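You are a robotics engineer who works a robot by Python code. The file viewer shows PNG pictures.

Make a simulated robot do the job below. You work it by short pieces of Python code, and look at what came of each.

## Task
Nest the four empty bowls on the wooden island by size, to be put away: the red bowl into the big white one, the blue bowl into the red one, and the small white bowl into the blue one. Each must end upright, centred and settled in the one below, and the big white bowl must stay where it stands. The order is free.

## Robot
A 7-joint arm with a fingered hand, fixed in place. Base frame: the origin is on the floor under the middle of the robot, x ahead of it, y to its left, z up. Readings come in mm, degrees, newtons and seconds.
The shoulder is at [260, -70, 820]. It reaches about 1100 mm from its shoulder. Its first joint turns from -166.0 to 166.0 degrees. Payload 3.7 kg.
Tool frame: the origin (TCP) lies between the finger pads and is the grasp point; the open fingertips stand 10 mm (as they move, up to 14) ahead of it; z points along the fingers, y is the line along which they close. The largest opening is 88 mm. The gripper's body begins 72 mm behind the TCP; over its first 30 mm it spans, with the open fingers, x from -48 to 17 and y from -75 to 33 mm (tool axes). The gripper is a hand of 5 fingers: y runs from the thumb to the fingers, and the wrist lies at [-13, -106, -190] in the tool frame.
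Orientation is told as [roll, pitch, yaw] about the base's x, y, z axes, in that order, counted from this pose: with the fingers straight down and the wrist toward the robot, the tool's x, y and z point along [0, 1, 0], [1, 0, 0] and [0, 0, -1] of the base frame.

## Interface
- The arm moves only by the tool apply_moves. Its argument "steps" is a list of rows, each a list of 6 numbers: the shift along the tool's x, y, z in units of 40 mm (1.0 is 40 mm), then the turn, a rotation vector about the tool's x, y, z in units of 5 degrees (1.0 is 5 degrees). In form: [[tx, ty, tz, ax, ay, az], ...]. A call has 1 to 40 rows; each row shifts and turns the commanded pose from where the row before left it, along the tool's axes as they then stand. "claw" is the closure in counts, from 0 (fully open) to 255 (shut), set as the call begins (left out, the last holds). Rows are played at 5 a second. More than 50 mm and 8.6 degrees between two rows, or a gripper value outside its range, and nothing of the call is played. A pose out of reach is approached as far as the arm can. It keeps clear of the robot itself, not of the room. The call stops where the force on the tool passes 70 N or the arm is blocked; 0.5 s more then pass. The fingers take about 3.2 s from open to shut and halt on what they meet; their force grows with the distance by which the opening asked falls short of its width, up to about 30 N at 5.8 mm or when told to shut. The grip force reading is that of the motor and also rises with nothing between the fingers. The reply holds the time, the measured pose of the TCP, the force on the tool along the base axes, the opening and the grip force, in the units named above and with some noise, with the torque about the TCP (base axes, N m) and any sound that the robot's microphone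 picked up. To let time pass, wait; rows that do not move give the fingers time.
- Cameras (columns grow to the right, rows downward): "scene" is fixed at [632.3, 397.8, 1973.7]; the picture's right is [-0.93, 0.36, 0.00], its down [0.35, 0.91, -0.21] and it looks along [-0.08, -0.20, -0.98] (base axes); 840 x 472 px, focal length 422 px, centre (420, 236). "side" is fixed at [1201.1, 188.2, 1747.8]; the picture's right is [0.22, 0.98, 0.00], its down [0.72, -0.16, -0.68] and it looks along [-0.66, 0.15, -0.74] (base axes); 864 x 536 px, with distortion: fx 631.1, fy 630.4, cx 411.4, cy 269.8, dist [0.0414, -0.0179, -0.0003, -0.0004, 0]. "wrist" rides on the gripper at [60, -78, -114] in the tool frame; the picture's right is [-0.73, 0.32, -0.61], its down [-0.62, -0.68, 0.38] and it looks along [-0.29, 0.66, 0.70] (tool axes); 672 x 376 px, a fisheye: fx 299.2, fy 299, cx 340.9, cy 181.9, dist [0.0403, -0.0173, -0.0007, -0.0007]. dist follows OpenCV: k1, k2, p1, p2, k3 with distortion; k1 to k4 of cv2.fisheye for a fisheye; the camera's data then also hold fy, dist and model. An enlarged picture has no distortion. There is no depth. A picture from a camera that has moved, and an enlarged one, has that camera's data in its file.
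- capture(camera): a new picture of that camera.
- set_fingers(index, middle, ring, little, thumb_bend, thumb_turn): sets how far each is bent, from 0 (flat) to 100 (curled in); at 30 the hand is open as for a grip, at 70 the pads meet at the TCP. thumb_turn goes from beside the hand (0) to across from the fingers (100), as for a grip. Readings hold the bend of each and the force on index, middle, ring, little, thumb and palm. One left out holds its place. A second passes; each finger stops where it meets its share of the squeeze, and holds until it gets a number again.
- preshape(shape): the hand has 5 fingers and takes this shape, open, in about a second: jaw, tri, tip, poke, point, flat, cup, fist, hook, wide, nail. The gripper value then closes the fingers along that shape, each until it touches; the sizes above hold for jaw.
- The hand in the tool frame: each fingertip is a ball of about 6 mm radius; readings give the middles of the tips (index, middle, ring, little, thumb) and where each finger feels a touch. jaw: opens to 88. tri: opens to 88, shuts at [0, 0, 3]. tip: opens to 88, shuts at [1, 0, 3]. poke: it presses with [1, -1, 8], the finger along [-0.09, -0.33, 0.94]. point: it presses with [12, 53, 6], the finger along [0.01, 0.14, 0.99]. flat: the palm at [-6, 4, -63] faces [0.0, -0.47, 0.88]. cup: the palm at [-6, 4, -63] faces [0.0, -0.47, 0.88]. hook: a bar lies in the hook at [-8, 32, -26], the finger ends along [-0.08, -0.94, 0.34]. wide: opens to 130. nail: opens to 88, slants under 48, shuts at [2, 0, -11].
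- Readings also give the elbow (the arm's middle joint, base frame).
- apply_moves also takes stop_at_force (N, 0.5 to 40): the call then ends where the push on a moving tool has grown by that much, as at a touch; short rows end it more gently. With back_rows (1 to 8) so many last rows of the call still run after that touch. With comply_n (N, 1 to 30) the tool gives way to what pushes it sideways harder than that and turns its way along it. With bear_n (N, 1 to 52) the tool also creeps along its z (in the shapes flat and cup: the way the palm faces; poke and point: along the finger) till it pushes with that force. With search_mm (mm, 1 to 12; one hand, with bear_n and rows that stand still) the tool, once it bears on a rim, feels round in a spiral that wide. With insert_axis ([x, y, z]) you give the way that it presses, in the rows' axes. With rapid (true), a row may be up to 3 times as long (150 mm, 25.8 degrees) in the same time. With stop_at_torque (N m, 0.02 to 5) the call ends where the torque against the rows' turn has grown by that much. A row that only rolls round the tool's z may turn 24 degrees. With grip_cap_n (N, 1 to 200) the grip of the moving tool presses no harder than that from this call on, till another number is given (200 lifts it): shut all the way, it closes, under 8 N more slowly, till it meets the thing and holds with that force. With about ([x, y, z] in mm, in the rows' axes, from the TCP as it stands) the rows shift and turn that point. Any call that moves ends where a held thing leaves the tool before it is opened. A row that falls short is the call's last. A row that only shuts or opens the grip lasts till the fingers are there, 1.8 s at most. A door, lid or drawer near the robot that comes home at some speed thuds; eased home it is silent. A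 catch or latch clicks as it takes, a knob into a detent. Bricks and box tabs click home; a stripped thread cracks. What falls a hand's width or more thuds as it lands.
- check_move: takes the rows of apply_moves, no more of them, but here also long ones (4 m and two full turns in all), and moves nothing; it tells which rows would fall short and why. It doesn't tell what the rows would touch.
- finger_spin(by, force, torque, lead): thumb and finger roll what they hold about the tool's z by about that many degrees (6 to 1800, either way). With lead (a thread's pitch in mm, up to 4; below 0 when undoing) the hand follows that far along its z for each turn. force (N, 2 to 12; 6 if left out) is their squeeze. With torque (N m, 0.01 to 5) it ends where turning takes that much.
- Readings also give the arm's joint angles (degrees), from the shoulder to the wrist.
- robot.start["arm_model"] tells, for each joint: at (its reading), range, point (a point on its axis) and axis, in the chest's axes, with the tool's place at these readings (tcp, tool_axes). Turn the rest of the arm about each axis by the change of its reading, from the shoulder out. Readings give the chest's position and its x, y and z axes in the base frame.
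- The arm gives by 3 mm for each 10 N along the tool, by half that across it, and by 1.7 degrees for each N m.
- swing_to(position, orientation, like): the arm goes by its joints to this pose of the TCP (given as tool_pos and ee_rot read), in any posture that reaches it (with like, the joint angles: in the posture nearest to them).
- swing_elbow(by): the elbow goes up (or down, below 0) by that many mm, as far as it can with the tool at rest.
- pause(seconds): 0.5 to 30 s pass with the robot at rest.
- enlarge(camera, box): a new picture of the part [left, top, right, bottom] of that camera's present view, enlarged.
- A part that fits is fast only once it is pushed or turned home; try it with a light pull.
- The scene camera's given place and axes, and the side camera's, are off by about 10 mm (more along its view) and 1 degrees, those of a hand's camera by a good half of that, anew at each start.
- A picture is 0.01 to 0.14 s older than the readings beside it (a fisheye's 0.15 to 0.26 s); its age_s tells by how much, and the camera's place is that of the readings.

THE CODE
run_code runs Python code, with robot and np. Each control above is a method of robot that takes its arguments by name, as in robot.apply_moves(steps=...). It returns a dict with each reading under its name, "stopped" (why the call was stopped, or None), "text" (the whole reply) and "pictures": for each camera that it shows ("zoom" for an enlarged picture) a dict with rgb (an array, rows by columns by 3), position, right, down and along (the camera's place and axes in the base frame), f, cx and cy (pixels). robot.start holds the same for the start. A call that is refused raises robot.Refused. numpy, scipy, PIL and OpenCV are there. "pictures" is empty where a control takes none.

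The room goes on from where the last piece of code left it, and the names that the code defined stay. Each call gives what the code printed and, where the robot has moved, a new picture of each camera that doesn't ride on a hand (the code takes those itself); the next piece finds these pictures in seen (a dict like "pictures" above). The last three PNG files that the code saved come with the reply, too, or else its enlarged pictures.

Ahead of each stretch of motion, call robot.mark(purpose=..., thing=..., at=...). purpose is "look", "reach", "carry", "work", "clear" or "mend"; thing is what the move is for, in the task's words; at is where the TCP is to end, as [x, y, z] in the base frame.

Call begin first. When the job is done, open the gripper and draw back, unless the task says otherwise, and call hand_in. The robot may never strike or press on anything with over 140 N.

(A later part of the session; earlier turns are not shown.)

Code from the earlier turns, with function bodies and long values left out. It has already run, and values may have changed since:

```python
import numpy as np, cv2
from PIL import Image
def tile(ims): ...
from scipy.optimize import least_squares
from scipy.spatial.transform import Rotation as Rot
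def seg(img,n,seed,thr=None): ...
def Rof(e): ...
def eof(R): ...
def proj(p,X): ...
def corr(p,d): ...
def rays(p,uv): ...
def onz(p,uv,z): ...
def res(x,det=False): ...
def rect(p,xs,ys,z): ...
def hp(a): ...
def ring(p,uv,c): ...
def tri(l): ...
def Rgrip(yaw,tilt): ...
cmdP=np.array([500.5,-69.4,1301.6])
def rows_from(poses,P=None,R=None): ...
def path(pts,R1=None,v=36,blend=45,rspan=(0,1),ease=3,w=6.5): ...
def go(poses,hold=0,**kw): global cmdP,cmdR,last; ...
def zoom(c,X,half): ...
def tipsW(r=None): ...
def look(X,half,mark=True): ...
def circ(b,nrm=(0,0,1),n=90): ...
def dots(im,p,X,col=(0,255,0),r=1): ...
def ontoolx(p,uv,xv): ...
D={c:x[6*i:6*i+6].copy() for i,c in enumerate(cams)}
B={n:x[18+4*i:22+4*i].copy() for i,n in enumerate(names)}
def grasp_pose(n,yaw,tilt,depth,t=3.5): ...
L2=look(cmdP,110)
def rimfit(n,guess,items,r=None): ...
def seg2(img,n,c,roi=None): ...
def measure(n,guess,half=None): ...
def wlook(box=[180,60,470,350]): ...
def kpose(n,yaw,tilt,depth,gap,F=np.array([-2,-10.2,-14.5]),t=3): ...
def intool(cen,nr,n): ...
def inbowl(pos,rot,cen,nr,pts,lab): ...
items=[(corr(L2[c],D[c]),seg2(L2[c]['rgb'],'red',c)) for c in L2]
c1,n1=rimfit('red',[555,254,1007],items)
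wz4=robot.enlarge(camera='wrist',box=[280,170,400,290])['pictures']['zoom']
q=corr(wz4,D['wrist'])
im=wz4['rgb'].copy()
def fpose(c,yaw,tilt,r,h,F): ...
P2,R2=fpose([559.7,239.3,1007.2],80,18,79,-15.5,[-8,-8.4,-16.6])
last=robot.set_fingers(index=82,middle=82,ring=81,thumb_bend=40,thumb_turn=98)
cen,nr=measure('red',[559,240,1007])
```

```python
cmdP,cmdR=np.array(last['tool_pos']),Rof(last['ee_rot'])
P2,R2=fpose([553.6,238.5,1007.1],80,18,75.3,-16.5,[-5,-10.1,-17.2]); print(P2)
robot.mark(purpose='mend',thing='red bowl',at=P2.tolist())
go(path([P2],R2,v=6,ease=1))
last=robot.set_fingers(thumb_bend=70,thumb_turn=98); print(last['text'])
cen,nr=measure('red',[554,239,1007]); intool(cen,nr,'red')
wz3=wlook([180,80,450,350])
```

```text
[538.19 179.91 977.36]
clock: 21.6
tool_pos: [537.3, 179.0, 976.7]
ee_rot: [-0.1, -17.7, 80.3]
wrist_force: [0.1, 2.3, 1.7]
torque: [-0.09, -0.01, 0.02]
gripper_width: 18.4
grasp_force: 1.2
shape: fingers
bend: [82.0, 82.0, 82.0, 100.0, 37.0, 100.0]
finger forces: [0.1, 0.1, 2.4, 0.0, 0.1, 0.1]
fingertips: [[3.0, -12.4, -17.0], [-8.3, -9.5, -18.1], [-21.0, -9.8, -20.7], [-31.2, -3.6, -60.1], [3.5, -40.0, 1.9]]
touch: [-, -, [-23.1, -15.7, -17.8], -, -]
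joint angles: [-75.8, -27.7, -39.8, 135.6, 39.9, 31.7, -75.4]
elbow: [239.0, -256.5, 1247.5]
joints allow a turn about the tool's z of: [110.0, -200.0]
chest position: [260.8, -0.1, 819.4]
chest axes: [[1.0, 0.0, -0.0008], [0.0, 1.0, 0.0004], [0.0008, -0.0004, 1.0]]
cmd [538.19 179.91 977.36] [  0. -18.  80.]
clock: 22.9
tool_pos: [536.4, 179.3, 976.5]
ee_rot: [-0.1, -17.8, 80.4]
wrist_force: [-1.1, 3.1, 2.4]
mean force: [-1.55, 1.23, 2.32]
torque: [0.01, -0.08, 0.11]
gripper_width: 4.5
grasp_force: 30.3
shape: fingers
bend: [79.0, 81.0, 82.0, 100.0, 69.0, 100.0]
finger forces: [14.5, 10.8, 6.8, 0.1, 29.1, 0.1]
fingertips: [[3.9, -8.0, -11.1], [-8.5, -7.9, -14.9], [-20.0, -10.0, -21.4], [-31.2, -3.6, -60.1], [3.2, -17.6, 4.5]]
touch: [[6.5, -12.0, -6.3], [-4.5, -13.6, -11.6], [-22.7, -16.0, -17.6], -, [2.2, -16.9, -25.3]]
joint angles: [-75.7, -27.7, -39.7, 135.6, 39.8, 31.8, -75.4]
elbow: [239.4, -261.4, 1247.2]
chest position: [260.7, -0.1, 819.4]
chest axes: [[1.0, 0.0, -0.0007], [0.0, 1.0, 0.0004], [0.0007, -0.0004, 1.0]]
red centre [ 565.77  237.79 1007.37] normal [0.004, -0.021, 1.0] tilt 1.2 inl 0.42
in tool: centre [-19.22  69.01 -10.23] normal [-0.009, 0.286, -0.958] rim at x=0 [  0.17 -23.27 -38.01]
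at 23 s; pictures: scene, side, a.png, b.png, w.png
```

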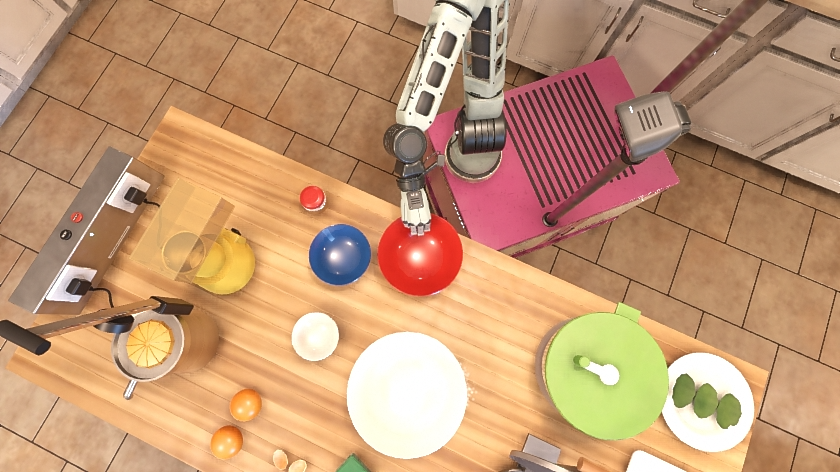

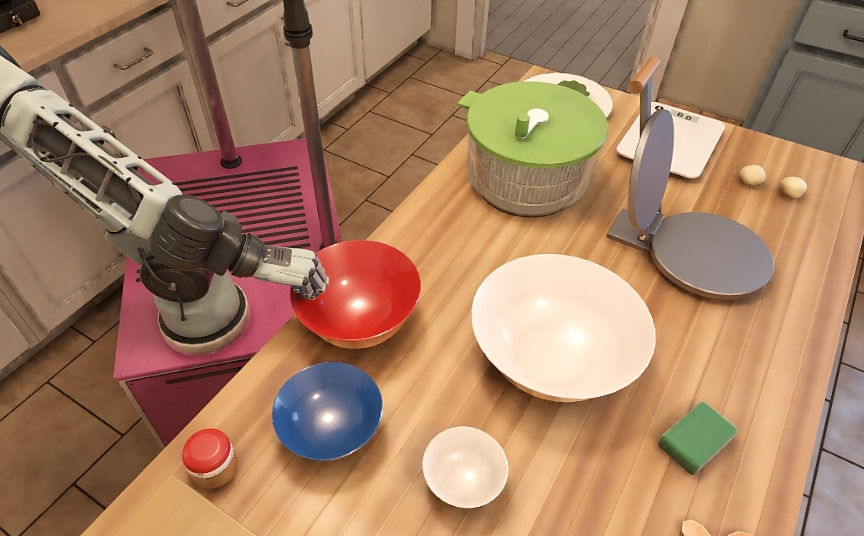

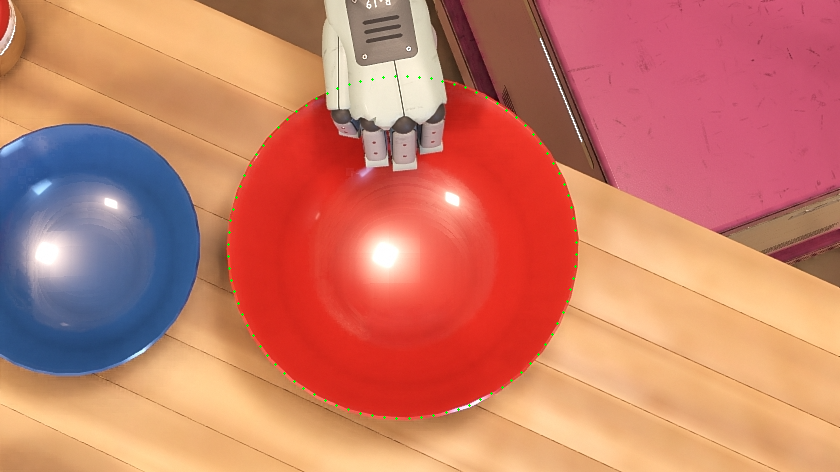

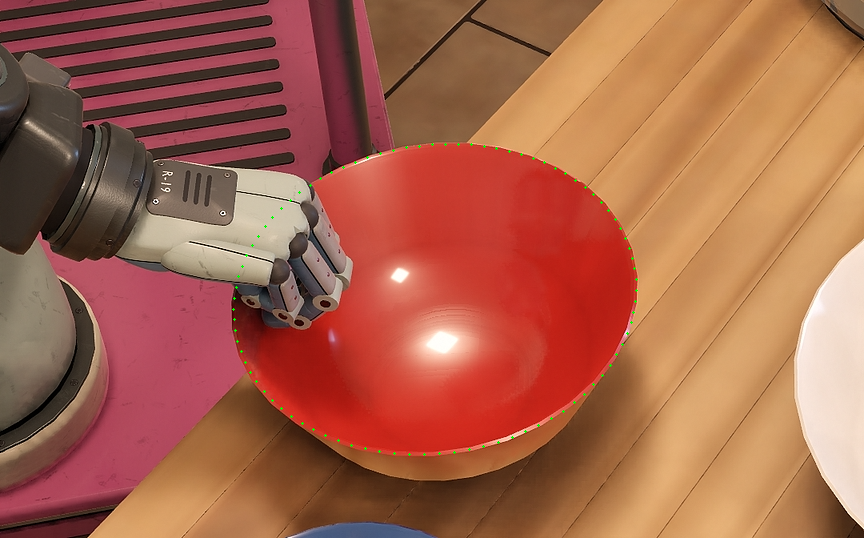

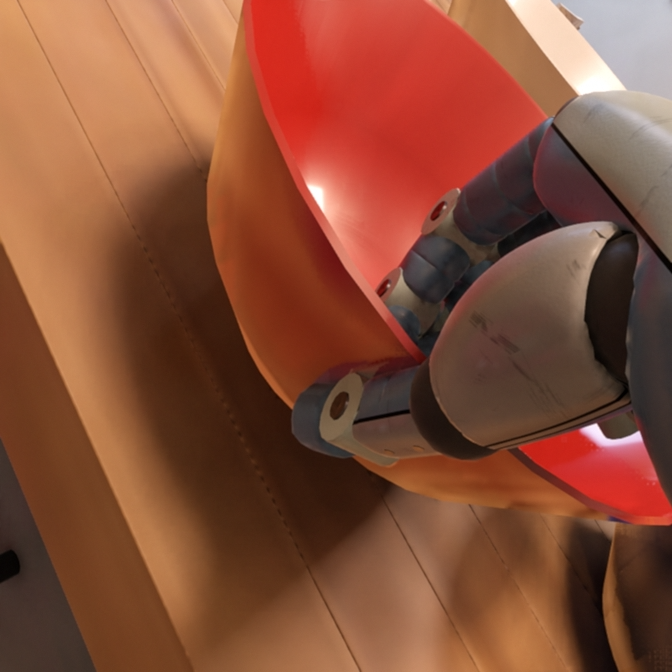

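```python
last=robot.set_fingers(thumb_bend=74,thumb_turn=100); print(last['text'])
if abs(last['fingertips'][4][0])<7 and last['finger forces'][4]>18:
    robot.mark(purpose='carry',thing='red bowl',at=(cmdP+np.r_[B['big'][:2]-cen[:2],15]).tolist())
    go(path([cmdP+[0,0,25]],v=8,ease=2),hold=2)
cen,nr=measure('red',cen+[0,0,10]); intool(cen,nr,'red')
wz3=wlook([180,80,450,350])
```

```text
clock: 24.4
tool_pos: [537.0, 178.2, 975.0]
ee_rot: [0.0, -17.4, 80.2]
wrist_force: [0.9, 0.3, 0.6]
mean force: [-0.17, 0.44, 0.39]
torque: [-0.17, -0.02, 0.07]
gripper_width: 1.6
grasp_force: 20.2
shape: fingers
bend: [79.0, 80.0, 82.0, 100.0, 41.0, 100.0]
finger forces: [12.1, 5.4, 3.0, 0.0, 20.0, 0.1]
fingertips: [[3.7, -7.5, -9.9], [-8.4, -7.5, -13.3], [-19.6, -12.4, -19.7], [-31.2, -3.6, -60.1], [2.8, -17.0, 3.6]]
touch: [[6.9, -11.5, -4.3], [-4.0, -13.7, -8.4], [-18.5, -17.1, -16.1], -, [2.4, -14.5, 3.3]]
joint angles: [-75.5, -27.5, -39.7, 135.6, 39.7, 31.8, -75.2]
elbow: [239.8, -261.4, 1248.6]
chest position: [260.8, -0.2, 819.3]
chest axes: [[1.0, 0.0, -0.0009], [0.0, 1.0, 0.0005], [0.0009, -0.0005, 1.0]]
clock: 26.1
tool_pos: [536.5, 178.6, 1000.8]
ee_rot: [0.2, -17.8, 80.1]
wrist_force: [0.1, -0.1, -3.8]
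mean force: [0.08, 0.34, -3.43]
torque: [-0.11, 0.09, 0.0]
gripper_width: 5.4
grasp_force: 16.3
shape: fingers
bend: [79.0, 82.0, 81.0, 100.0, 70.0, 98.0]
finger forces: [11.9, 3.8, 0.0, 0.1, 16.2, 0.0]
fingertips: [[4.1, -7.0, -10.3], [-8.9, -9.8, -16.1], [-21.0, -10.4, -18.3], [-31.2, -3.6, -60.1], [5.8, -18.9, 4.8]]
touch: [[7.3, -11.0, -6.2], [-6.5, -15.8, -13.9], -, -, [5.3, -16.5, 4.9]]
joint angles: [-72.9, -27.9, -36.8, 132.9, 37.8, 34.9, -71.6]
elbow: [228.6, -259.3, 1244.5]
joints allow a turn about the tool's z of: [120.0, -190.0]
chest position: [260.8, -0.2, 819.3]
chest axes: [[1.0, 0.0, -0.0009], [0.0, 1.0, 0.0005], [0.0009, -0.0005, 1.0]]
cmd [ 538.19  179.91 1002.36] [  0. -18.  80.]
red centre [ 586.28  225.89 1010.46] normal [-0.102, 0.249, 0.963] tilt 15.6 inl 0.28
in tool: centre [-40.94  55.46   7.51] normal [0.146, 0.512, -0.847] rim at x=0 [  0.06 -23.97 -33.39]
at 26 s; pictures: scene, side, a.png, b.png, w.png
```

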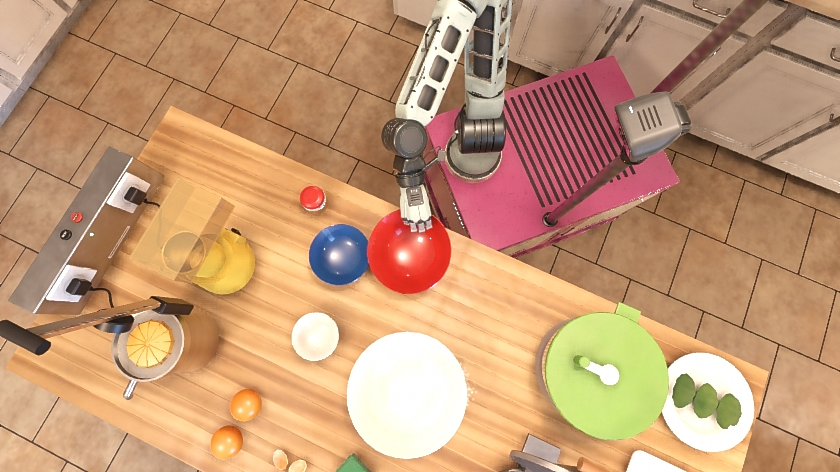

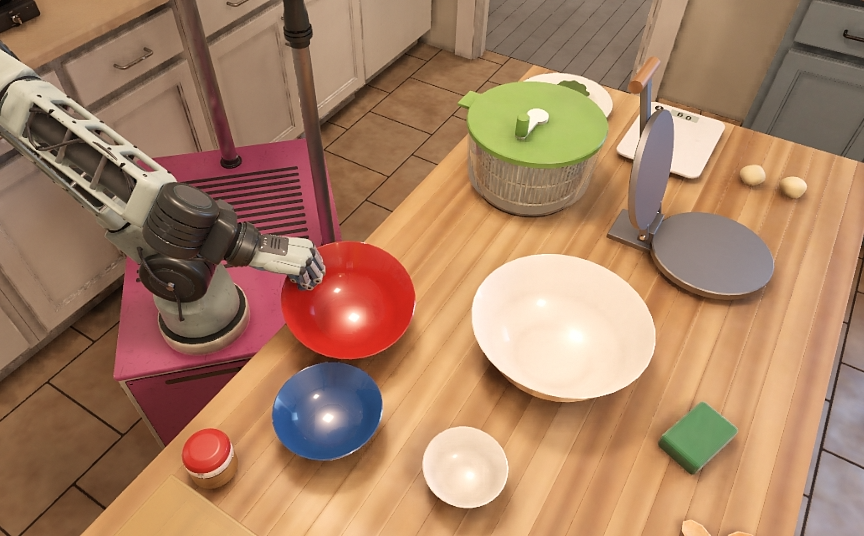

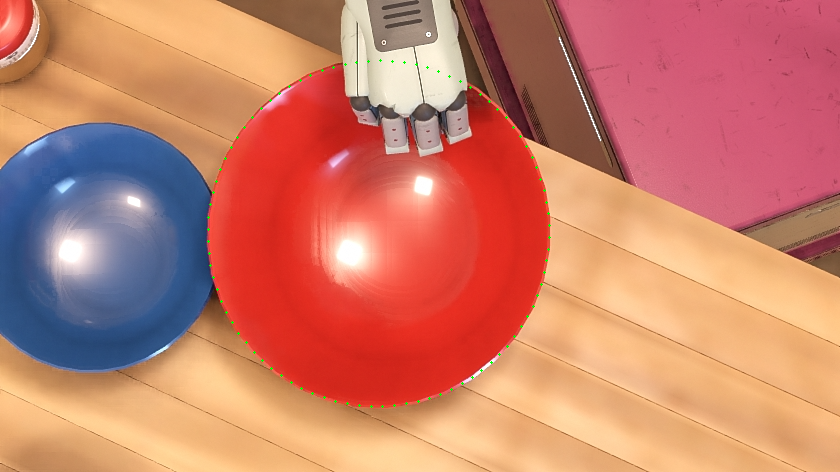

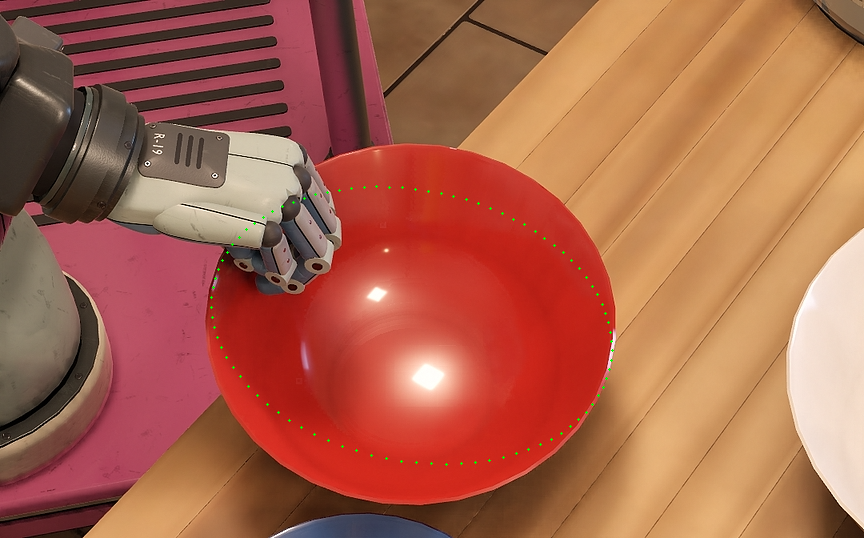

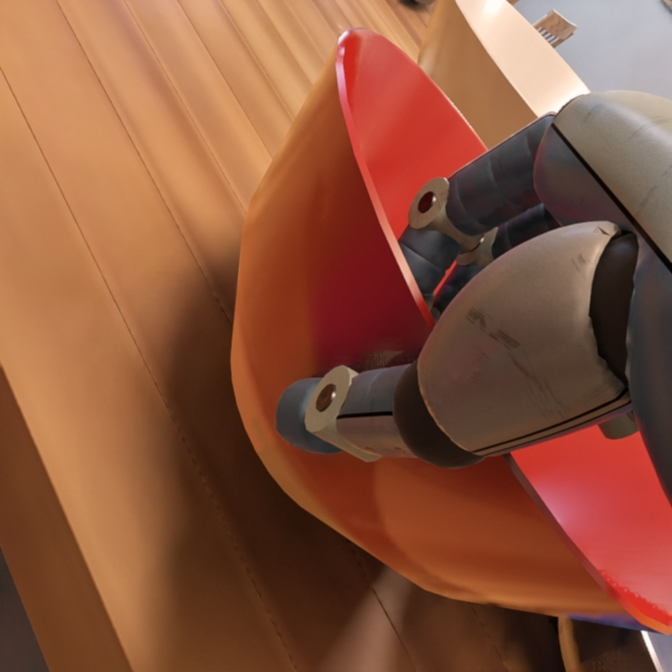

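```python
def rimfit(n,guess,items,r=None):
    r=r or B[n][3]
    def f(a):
        nr=np.array([a[3],a[4],1.]);nr/=np.linalg.norm(nr);out=[]
        for p,o in items:
            d=rays(p,o);P=p['position']+d*(((a[:3]-p['position'])@nr)/(d@nr))[:,None]
            out.append(np.linalg.norm(P-a[:3],axis=1)-r)
        return np.concatenate(out)
    best=None
    for g in [(0,0),(.25,0),(-.25,0),(0,.25),(0,-.25),(.2,.2),(-.2,.2)]:
        s=least_squares(f,np.r_[guess,g],loss='soft_l1',f_scale=1.,x_scale=[1,1,1,.01,.01])
        s=least_squares(f,s.x,loss='cauchy',f_scale=.5,x_scale=[1,1,1,.01,.01])
        if best is None or s.cost<best.cost: best=s
    s=best;nr=np.r_[s.x[3:],1];nr/=np.linalg.norm(nr)
    print(n,'centre',s.x[:3],'normal',nr.round(3).tolist(),'tilt',np.degrees(np.arccos(nr[2])).round(1),'inl',(abs(s.fun)<1).mean().round(2))
    return s.x[:3],nr
cen,nr=measure('red',[586,226,1015]); intool(cen,nr,'red')
print('foot centre',cen-88.6*nr,'lowest',cen[2]-88.6*nr[2]-41*np.hypot(*nr[:2]))
```

```text
red centre [ 589.32  224.16 1014.53] normal [0.21, 0.054, 0.976] tilt 12.5 inl 0.59
in tool: centre [-44.22  55.58   3.27] normal [-0.195, 0.383, -0.903] rim at x=0 [  0.05 -21.37 -38.95]
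foot centre [570.7  219.39 928.04] lowest 919.1467989703599
at 26 s; pictures: a.png, b.png
```

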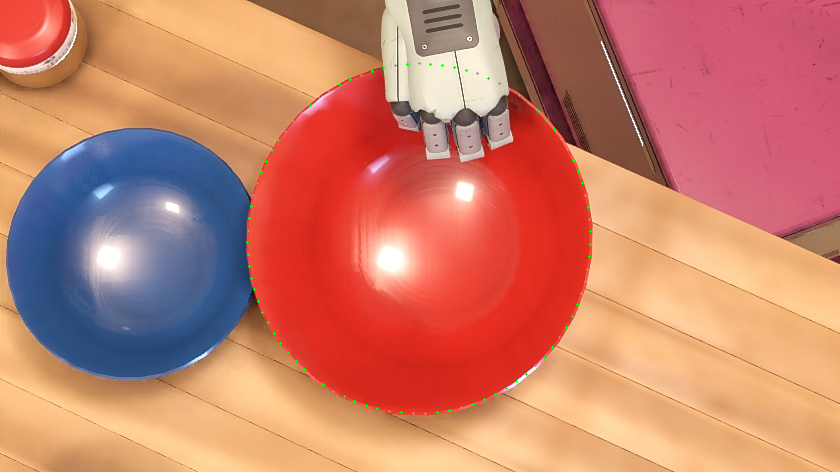

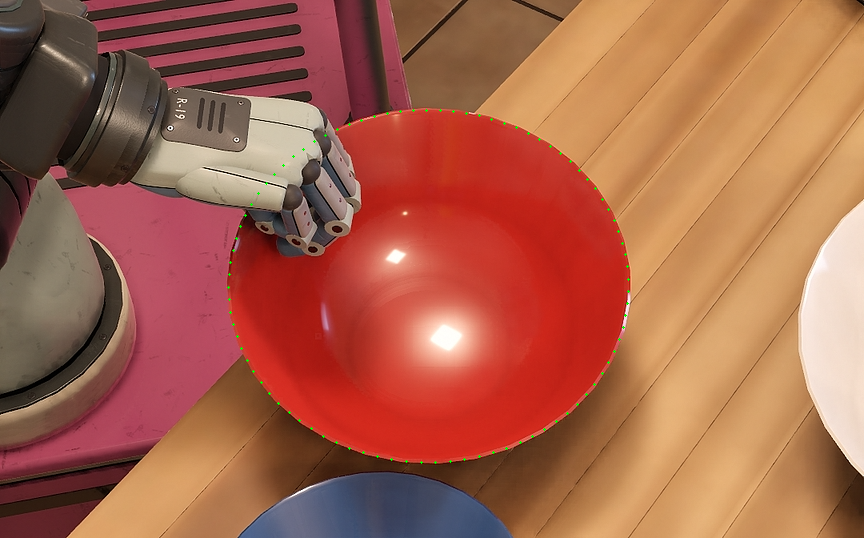

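```python
Rl=Rof(last['ee_rot']);Pl=np.array(last['tool_pos'])
dh=np.r_[nr[:2],0]/np.hypot(*nr[:2]); dd=dh-nr*(dh@nr); dd/=np.linalg.norm(dd)
piv=cen-88.6*nr+42*dd
ax=np.cross(nr,[0,0,1.]); Q=Rot.from_rotvec(ax/np.linalg.norm(ax)*np.arccos(nr[2])).as_matrix()
g=np.array([6,-13,-2.]); G=Pl+Rl@g; G2=piv+Q@(G-piv); c2=piv+Q@(cen-piv)
print('pivot',piv,'grip shift',G2-G,'flat centre',c2,'dist to blue',np.linalg.norm(c2[:2]-B['blue'][:2]))
for Rn in (Rl,Q@Rl):
    Pn=G2-Rn@g; print(eof(Rn),Pn)
    for t in [(4,-7,-10),(5,0,-1),(5,6,3),(5,25,3),(5,49,2),(-23,50,0),(-36,48,-16),(-32,-10,-35),(0,-50,1)]:
        X=Pn+Rn@np.array(t)-c2; print(t,'r %.1f h %.1f  free %.1f'%(np.hypot(*X[:2]),X[2],78.4+.62*(X[2]+12)-np.hypot(*X[:2])))
cb,nb=measure('blue',B['blue'][:3])
```

```text
pivot [610.41 229.57 918.93] grip shift [-14.59  -3.74 -22.53] flat centre [ 569.73  219.14 1007.53] dist to blue 182.26767369147402
[  0.2 -17.8  80.1] [521.91 174.86 978.27]
(4, -7, -10) r 75.4 h -21.9  free -3.1
(5, 0, -1) r 68.5 h -28.3  free -0.2
(5, 6, 3) r 63.4 h -30.3  free 3.6
(5, 25, 3) r 52.1 h -24.5  free 18.6
(5, 49, 2) r 44.7 h -16.2  free 31.1
(-23, 50, 0) r 17.0 h -14.1  free 60.1
(-36, 48, -16) r 11.5 h 0.5  free 74.7
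(-32, -10, -35) r 72.4 h 0.9  free 14.0
(0, -50, 1) r 106.7 h -45.5  free -49.1
[-12.17 -22.54  84.38] [521.23 174.69 980.57]
(4, -7, -10) r 77.2 h -21.4  free -4.6
(5, 0, -1) r 69.3 h -27.0  free -0.2
(5, 6, 3) r 63.9 h -28.3  free 4.4
(5, 25, 3) r 54.0 h -21.1  free 18.8
(5, 49, 2) r 48.4 h -11.0  free 30.6
(-23, 50, 0) r 21.9 h -3.3  free 61.9
(-36, 48, -16) r 18.2 h 12.9  free 75.7
(-32, -10, -35) r 76.6 h 7.0  free 13.6
(0, -50, 1) r 104.4 h -47.0  free -47.7
blue centre [744.94 169.2  977.45] normal [-0.009, 0.002, 1.0] tilt 0.5 inl 0.93
at 26 s; pictures: a.png, b.png
```

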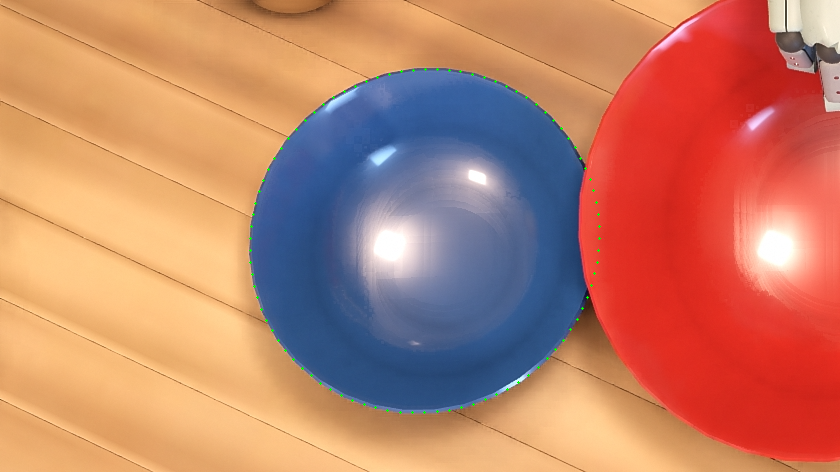

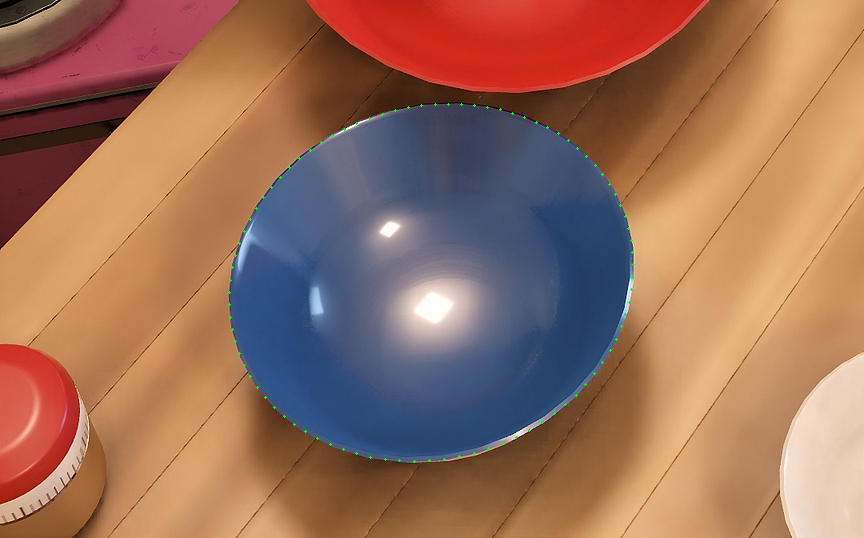

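```python
Rn=Rgrip(82,22); Pn=G2-Rn@g+[0,0,1.5]
robot.mark(purpose='mend',thing='red bowl',at=Pn.tolist())
go(path([Pn],Rn,v=8,ease=2),stop_at_force=10)
last=robot.preshape(shape='jaw'); print(last['text'])
cen,nr=measure('red',c2); intool(cen,nr,'red')
wz3=wlook([180,80,450,350])
```

```text
clock: 27.9
tool_pos: [521.7, 174.1, 979.4]
ee_rot: [0.1, -22.0, 81.8]
wrist_force: [1.2, -0.5, -2.0]
torque: [-0.14, 0.07, 0.01]
gripper_width: 5.6
grasp_force: 14.0
shape: fingers
bend: [80.0, 83.0, 81.0, 100.0, 66.0, 100.0]
finger forces: [10.8, 2.6, 0.0, 0.0, 14.3, 0.1]
fingertips: [[4.6, -7.7, -12.0], [-8.3, -10.6, -18.9], [-21.0, -10.4, -18.3], [-31.2, -3.6, -60.1], [3.8, -20.6, 4.7]]
touch: [[7.0, -12.9, -7.1], [-5.0, -16.9, -16.1], -, -, [3.2, -17.0, 4.8]]
joint angles: [-78.6, -32.2, -41.1, 138.4, 42.4, 29.5, -78.7]
elbow: [244.1, -294.4, 1231.3]
joints allow a turn about the tool's z of: [120.0, -200.0]
chest position: [260.8, -0.3, 819.3]
chest axes: [[1.0, 0.0, -0.0009], [0.0, 1.0, 0.0006], [0.0009, -0.0006, 1.0]]
cmd [521.5  174.93 980.74] [  0. -22.  82.]
clock: 28.8
tool_pos: [520.7, 175.0, 977.9]
ee_rot: [-0.1, -22.3, 81.8]
wrist_force: [-0.4, 0.1, 0.3]
torque: [-0.03, -0.01, 0.01]
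gripper_width: 80.4
grasp_force: 0.0
shape: jaw
bend: [34.0, 36.0, 37.0, 45.0, 33.0, 98.0]
finger forces: [0.0, 0.0, 0.0, 0.1, 0.0, 0.0]
fingertips: [[5.7, 43.8, 3.4], [-9.7, 43.8, 4.1], [-22.4, 41.9, 1.8], [-36.1, 36.5, -10.5], [0.0, -48.6, 1.6]]
joint angles: [-78.9, -32.4, -41.4, 138.5, 42.6, 29.2, -79.0]
elbow: [245.2, -293.6, 1231.6]
chest position: [260.8, -0.3, 819.3]
chest axes: [[1.0, 0.0, -0.0008], [0.0, 1.0, 0.0006], [0.0008, -0.0006, 1.0]]
red centre [ 571.52  222.09 1010.05] normal [-0.041, -0.011, 0.999] tilt 2.4 inl 0.33
in tool: centre [-43.6   62.03  -9.23] normal [0.037, 0.364, -0.931] rim at x=0 [ -0.18 -20.68 -39.83]
at 29 s; pictures: scene, side, a.png, b.png, w.png
```

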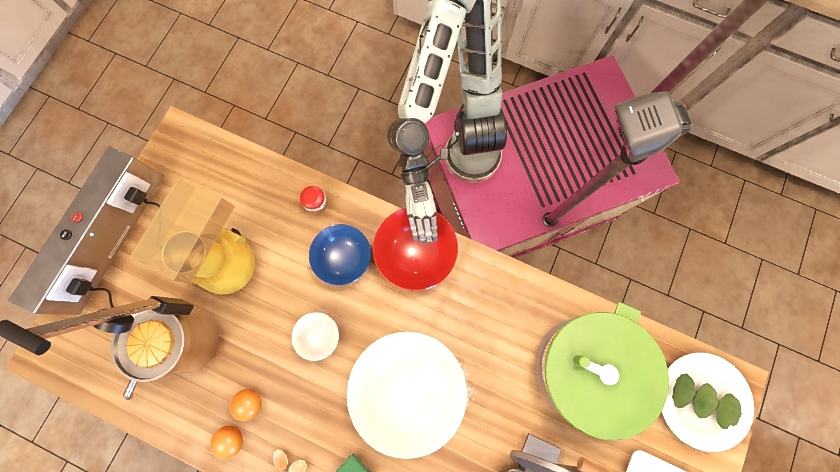

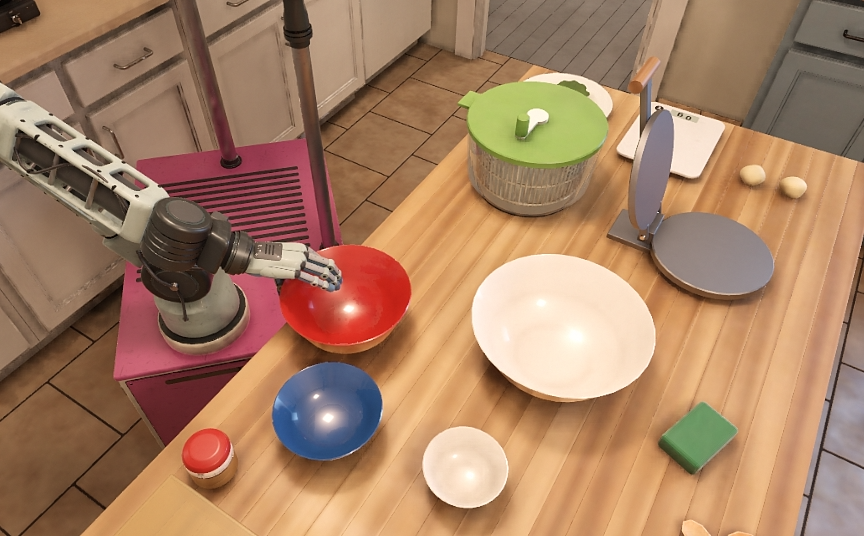

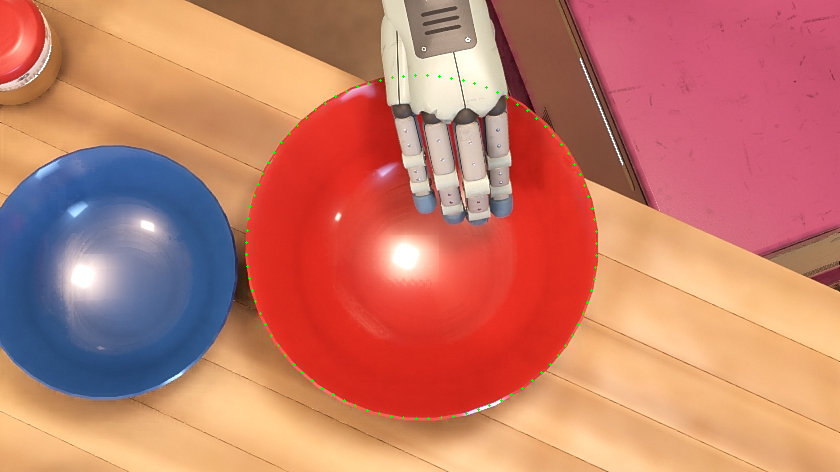

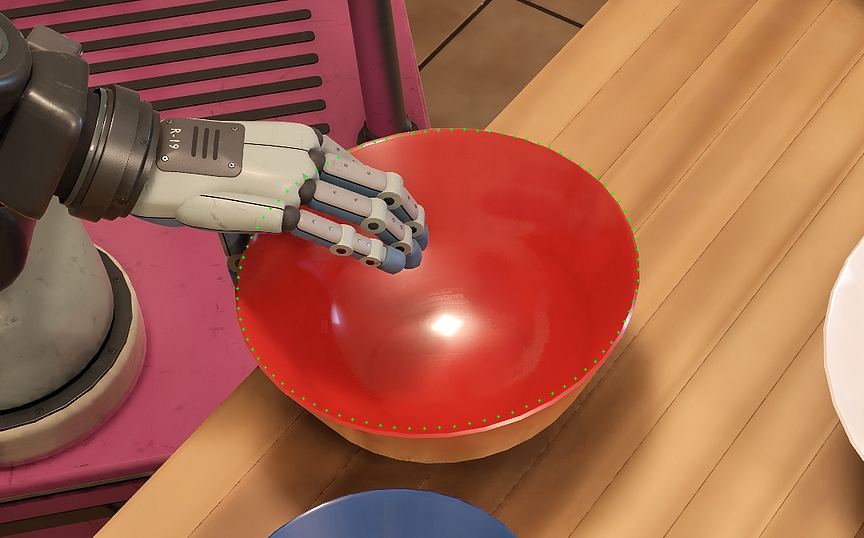

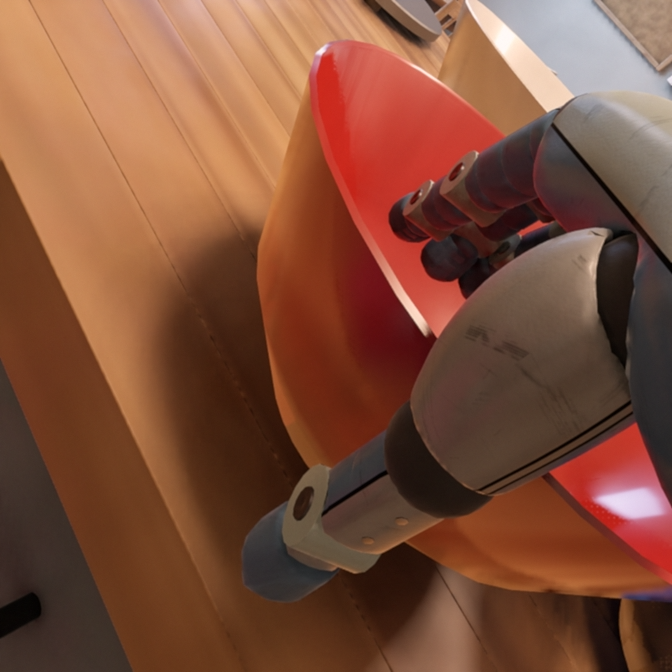

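```python
def flatfit(n,guess,z,c='scene'):
    p=zoom(c,guess,B[n][3]*1.35);q=corr(p,D[c])
    roi=np.zeros(p['rgb'].shape[:2],np.uint8); cv2.fillPoly(roi,[proj(q,circ(np.r_[guess,B[n][3]+25])).astype(np.int32)],1)
    P=onz(q,seg2(p['rgb'],n,c,roi>0),z)
    s=least_squares(lambda a:np.linalg.norm(P[:,:2]-a[:2],axis=1)-a[2],np.r_[guess[:2],B[n][3]],loss='cauchy',f_scale=.7); print(n,c,s.x); return np.r_[s.x[:2],z]
cr=flatfit('red',cen,1007.1)
Pa,Ra=fpose(cr,84,30,67,-52,[-8,0,3]); Pb,_=fpose(cr,84,30,62.5,-62,[-8,0,3]); print(Pa,Pb)
ps=path([Pa],Ra,v=7,ease=2)
print(robot.check_move(steps=rows_from(ps+[(Pb,Ra)]))['text'])
robot.mark(purpose='mend',thing='red bowl',at=Pb.tolist())
go(ps,claw=170,stop_at_force=3)
if not last['stopped']: go(path([Pb],Ra,v=2,ease=1),stop_at_force=1.5)
L5=look(cmdP+[0,20,40],110)
wz3=wlook([180,60,470,350])
```

```text
red scene [571.45 221.52  98.63]
[556.34 154.23 957.7 ] [556.81 158.7  947.7 ]
every row is in reach
fingertips at the last pose, as now bent (base frame): [[555.0, 199.0, 967.0], [571.0, 201.0, 967.0], [583.0, 197.0, 970.0], [596.0, 186.0, 982.0], [552.0, 115.0, 920.0]]
clock: 31.5
tool_pos: [557.0, 153.0, 957.1]
ee_rot: [-0.2, -30.0, 84.4]
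wrist_force: [0.2, 0.4, 0.3]
torque: [0.04, 0.01, 0.0]
gripper_width: 27.6
grasp_force: 0.1
shape: jaw
bend: [56.0, 57.0, 56.0, 56.0, 57.0, 100.0]
finger forces: [0.0, 0.1, 0.1, 0.1, 0.1, 0.0]
fingertips: [[5.1, 21.6, 4.6], [-9.1, 20.1, 3.2], [-23.3, 22.6, -0.4], [-35.0, 23.1, -10.1], [0.2, -20.7, 2.9]]
joint angles: [-92.7, -39.9, -58.6, 140.1, 46.2, 25.5, -93.4]
elbow: [309.4, -351.2, 1190.4]
joints allow a turn about the tool's z of: [130.0, -200.0]
chest position: [260.9, -0.5, 819.3]
chest axes: [[1.0, 0.0, -0.0009], [0.0, 1.0, 0.0008], [0.0009, -0.0008, 1.0]]
cmd [556.34 154.23 957.7 ] [ -0. -30.  84.]
clock: 33.4
tool_pos: [555.4, 155.8, 947.2]
ee_rot: [-0.2, -29.9, 84.4]
wrist_force: [-0.4, 0.1, 0.7]
torque: [-0.05, 0.03, 0.03]
gripper_width: 27.7
grasp_force: 0.0
shape: jaw
bend: [56.0, 57.0, 56.0, 57.0, 57.0, 100.0]
finger forces: [0.0, 0.0, 0.1, 0.6, 0.2, 0.3]
fingertips: [[5.1, 21.6, 4.6], [-9.1, 20.1, 3.2], [-23.3, 22.6, -0.4], [-35.5, 22.6, -9.7], [0.2, -20.7, 2.9]]
touch: [-, -, -, [-40.9, 12.8, -59.8], -]
joint angles: [-94.4, -40.2, -59.7, 140.7, 46.7, 24.0, -94.4]
elbow: [316.6, -349.7, 1189.5]
joints allow a turn about the tool's z of: [130.0, -200.0]
chest position: [260.8, -0.4, 819.3]
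chest axes: [[1.0, 0.0, -0.0009], [0.0, 1.0, 0.0007], [0.0009, -0.0007, 1.0]]
stopped in row 6: the force on the tool changed by as much as was asked; the commanded pose now lies on the row's line, as far along as the tool got
cmd [555.4 155.8 947.2] [ -0.2 -29.9  84.4]
at 33 s; pictures: scene, side, a.png, b.png, w.png
```

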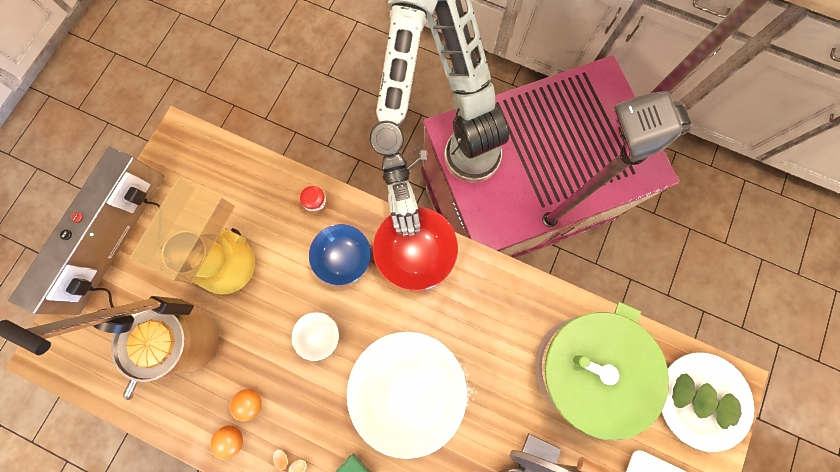

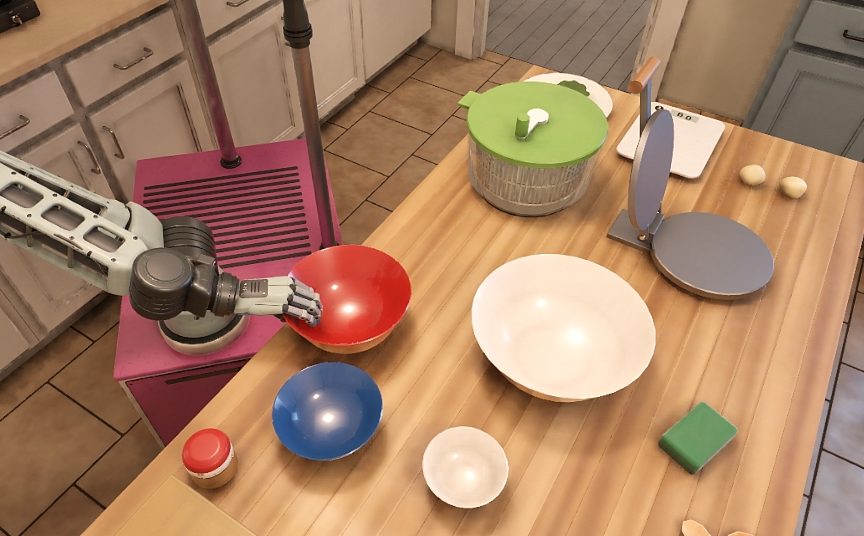

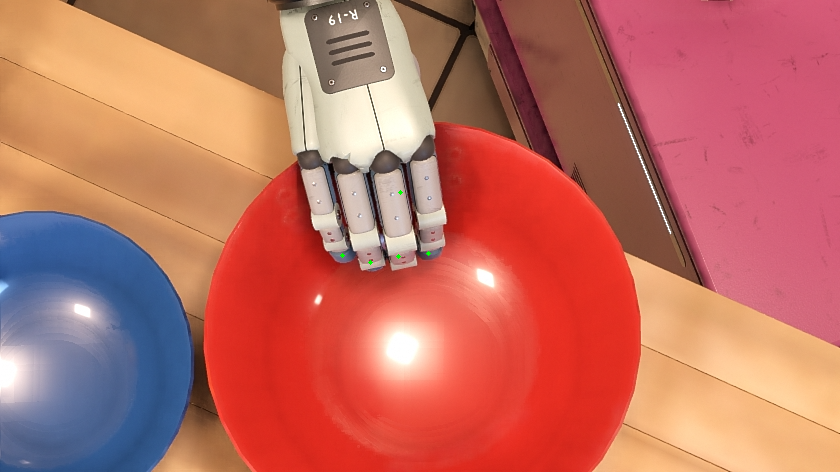

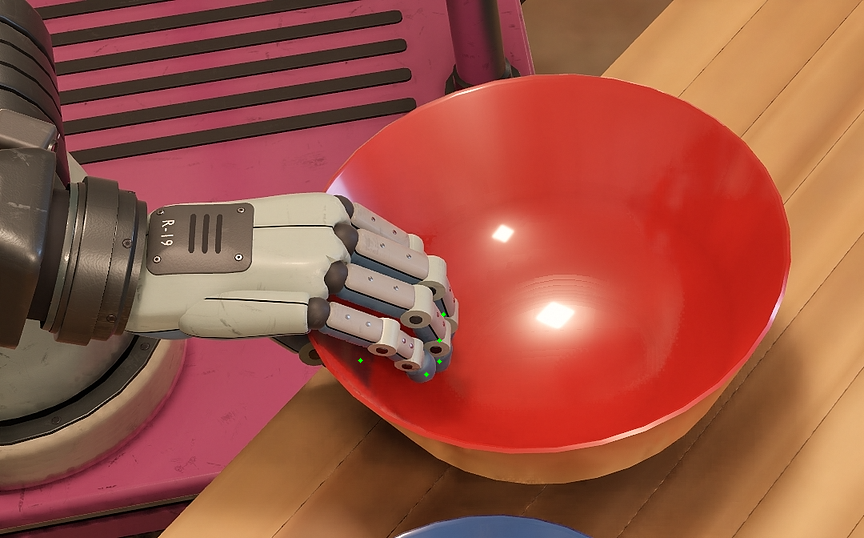

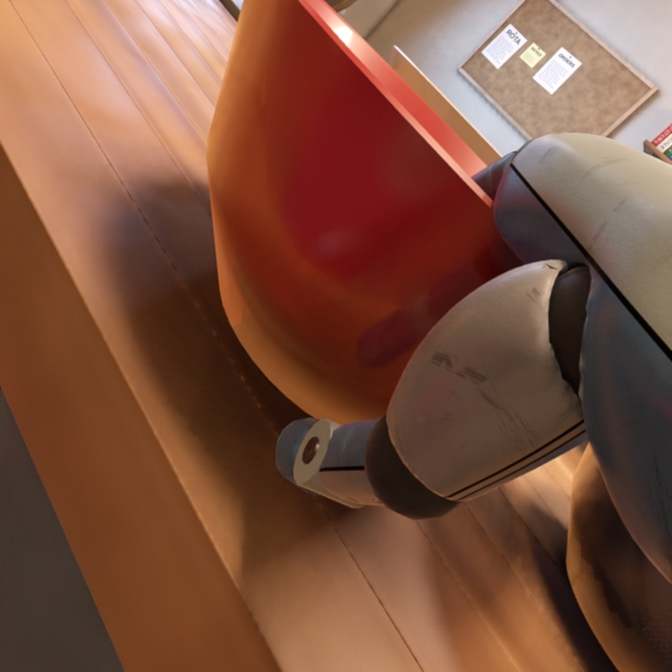

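```python
go([],hold=4,claw=255)
def edgepts(q,cen,nr,r,n,span=6):
    """rim points: strongest colour step near the predicted outline"""
    img=cv2.cvtColor(cv2.GaussianBlur(q['rgb'],(0,0),1.),cv2.COLOR_RGB2LAB).astype(np.float32)
    img[...,0]*=0.4
    ds=np.arange(-span,span+.01,.25)
    U=np.stack([proj(q,circ(np.r_[cen,r+d],nr,120)) for d in ds],1).astype(np.float32)
    V=cv2.remap(img,U[...,0],U[...,1],cv2.INTER_LINEAR,borderMode=cv2.BORDER_REPLICATE)
    Gd=np.linalg.norm(V[:,4:]-V[:,:-4],axis=2);k=Gd.argmax(1);ok=Gd.max(1)>4
    return U[np.arange(120),k+2][ok]
def measure(n,guess,nr=None,half=None,span=6):
    guess=np.array(guess,float);items=[]
    qs=[corr(zoom(c,guess,half or B[n][3]*1.35),D[c]) for c in ('scene','side')]
    if nr is None:
        for q,c in zip(qs,('scene','side')):
            roi=np.zeros(q['rgb'].shape[:2],np.uint8); cv2.fillPoly(roi,[proj(q,circ(np.r_[guess,B[n][3]+25])).astype(np.int32)],1)
            items.append((q,seg2(q['rgb'],n,c,roi>0)))
        cen,nr=rimfit(n,guess,items)
    else: cen=guess
    for sp_ in (span,3):
        cen,nr=rimfit(n,cen,[(q,edgepts(q,cen,nr,B[n][3],n,sp_)) for q in qs])
    for q,fn in zip(qs,'ab'):
        im=q['rgb'].copy();dots(im,q,circ(np.r_[cen,B[n][3]],nr));Image.fromarray(im).save(fn+'.png')
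    return cen,nr
cen,nr=measure('red',cr); intool(cen,nr,'red')
wz3=wlook([180,60,470,350])
```

```text
clock: 35.5
tool_pos: [555.7, 156.2, 947.6]
ee_rot: [-0.4, -30.2, 84.4]
wrist_force: [0.2, 1.9, 1.9]
mean force: [0.25, 1.64, 1.78]
torque: [0.11, -0.08, 0.07]
gripper_width: 0.0
grasp_force: 29.9
shape: jaw
bend: [69.0, 71.0, 70.0, 60.0, 69.0, 100.0]
finger forces: [17.7, 6.9, 5.3, 0.2, 25.8, 0.0]
fingertips: [[5.0, 5.7, 3.5], [-8.9, 4.4, 2.6], [-23.3, 6.6, 0.9], [-35.7, 19.5, -10.5], [2.5, -5.0, 0.7]]
touch: [[6.0, 2.2, 4.6], [-9.8, 1.3, 5.5], [-24.4, 3.2, 1.4], -, [0.7, -2.0, 1.7]]
joint angles: [-94.7, -40.5, -59.9, 140.7, 46.7, 23.8, -94.6]
elbow: [320.7, -352.8, 1187.2]
joints allow a turn about the tool's z of: [130.0, -200.0]
chest position: [260.8, -0.4, 819.3]
chest axes: [[1.0, 0.0, -0.0009], [0.0, 1.0, 0.0007], [0.0009, -0.0007, 1.0]]
cmd [555.4 155.8 947.2] [ -0.2 -29.9  84.4]
red centre [ 571.09  221.58 1012.17] normal [-0.054, 0.043, 0.998] tilt 4.0 inl 0.4
red centre [ 572.01  221.49 1009.77] normal [-0.016, 0.019, 1.0] tilt 1.4 inl 0.68
red centre [ 572.28  221.07 1008.64] normal [-0.001, 0.009, 1.0] tilt 0.5 inl 0.62
in tool: centre [-10.31  87.9  -19.39] normal [-0.004, 0.51, -0.86] rim at x=0 [  0.3    3.88 -69.31]
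at 36 s; pictures: scene, side, a.png, b.png, w.png
```

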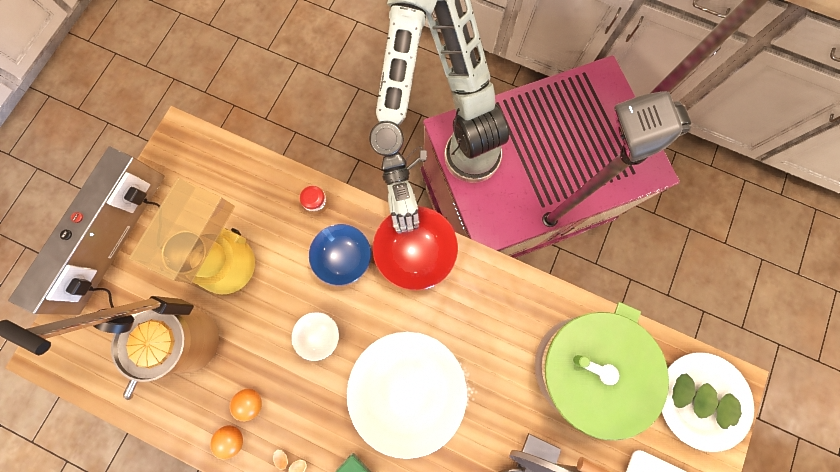

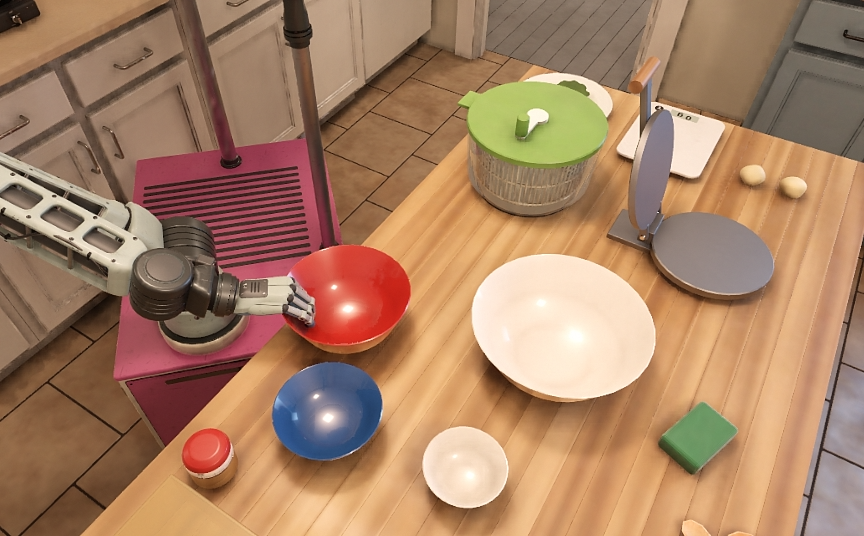

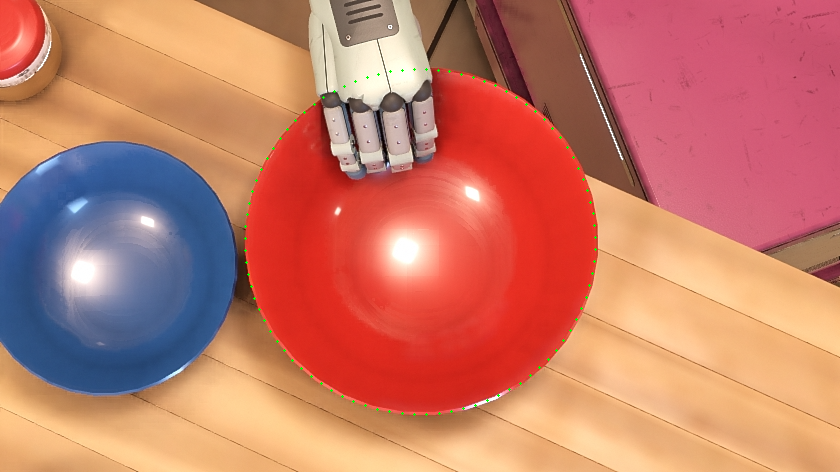

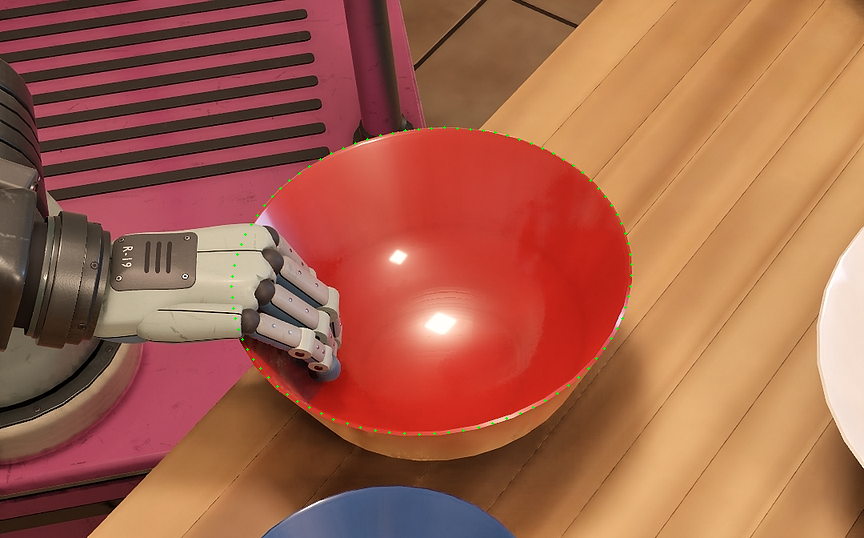

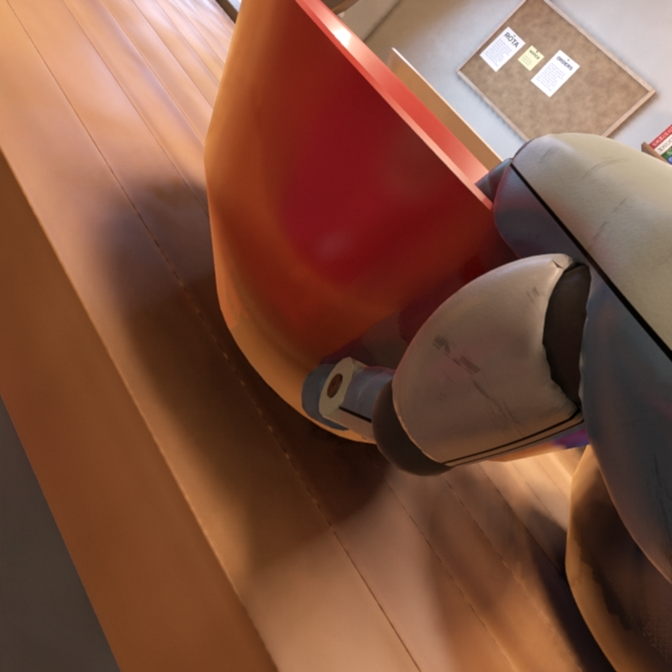

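```python
robot.mark(purpose='carry',thing='red bowl',at=(cmdP+np.r_[B['big'][:2]-cen[:2],25]).tolist())
go(path([cmdP+[0,0,35]],v=9,ease=3),hold=2)
cen,nr=measure('red',cen+[0,0,25]); intool(cen,nr,'red')
print('lowest',cen[2]-88.6*nr[2]-42*np.hypot(*nr[:2]))
wz3=wlook([180,60,470,350])
```

```text
clock: 37.4
tool_pos: [558.0, 158.9, 982.1]
ee_rot: [-0.1, -29.8, 84.1]
wrist_force: [-0.5, -0.3, -5.2]
mean force: [0.11, 0.11, -5.29]
torque: [-0.34, 0.13, -0.01]
gripper_width: 0.0
grasp_force: 29.8
shape: jaw
bend: [70.0, 71.0, 71.0, 67.0, 69.0, 100.0]
finger forces: [18.4, 5.0, 1.9, 0.8, 28.8, 2.4]
fingertips: [[4.9, 4.7, 3.7], [-9.9, 1.8, 2.1], [-23.5, 2.8, -1.0], [-35.1, 12.2, -11.1], [2.1, -6.1, 1.7]]
touch: [[6.2, 3.0, 4.3], [-10.1, -1.3, 2.4], [-22.6, -0.5, -0.4], [-40.3, 13.3, -58.5], [1.2, -2.6, 1.8]]
joint angles: [-89.7, -37.9, -54.9, 137.3, 45.4, 28.4, -89.3]
elbow: [291.5, -335.0, 1201.8]
joints allow a turn about the tool's z of: [130.0, -200.0]
chest position: [260.9, -0.3, 819.3]
chest axes: [[1.0, 0.0, -0.001], [0.0, 1.0, 0.0007], [0.001, -0.0007, 1.0]]
cmd [555.4 155.8 982.2] [ -0.2 -29.9  84.4]
red centre [ 584.2   224.53 1029.64] normal [0.067, 0.104, 0.992] tilt 7.1 inl 0.49
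red centre [ 585.42  224.93 1029.99] normal [0.096, 0.115, 0.989] tilt 8.6 inl 0.65
red centre [ 585.46  224.89 1030.05] normal [0.096, 0.116, 0.989] tilt 8.7 inl 0.65
in tool: centre [-20.54  83.24  -7.55] normal [-0.085, 0.6, -0.796] rim at x=0 [ -0.32   7.48 -66.83]
lowest 936.1337458463
at 37 s; pictures: scene, side, a.png, b.png, w.png
```

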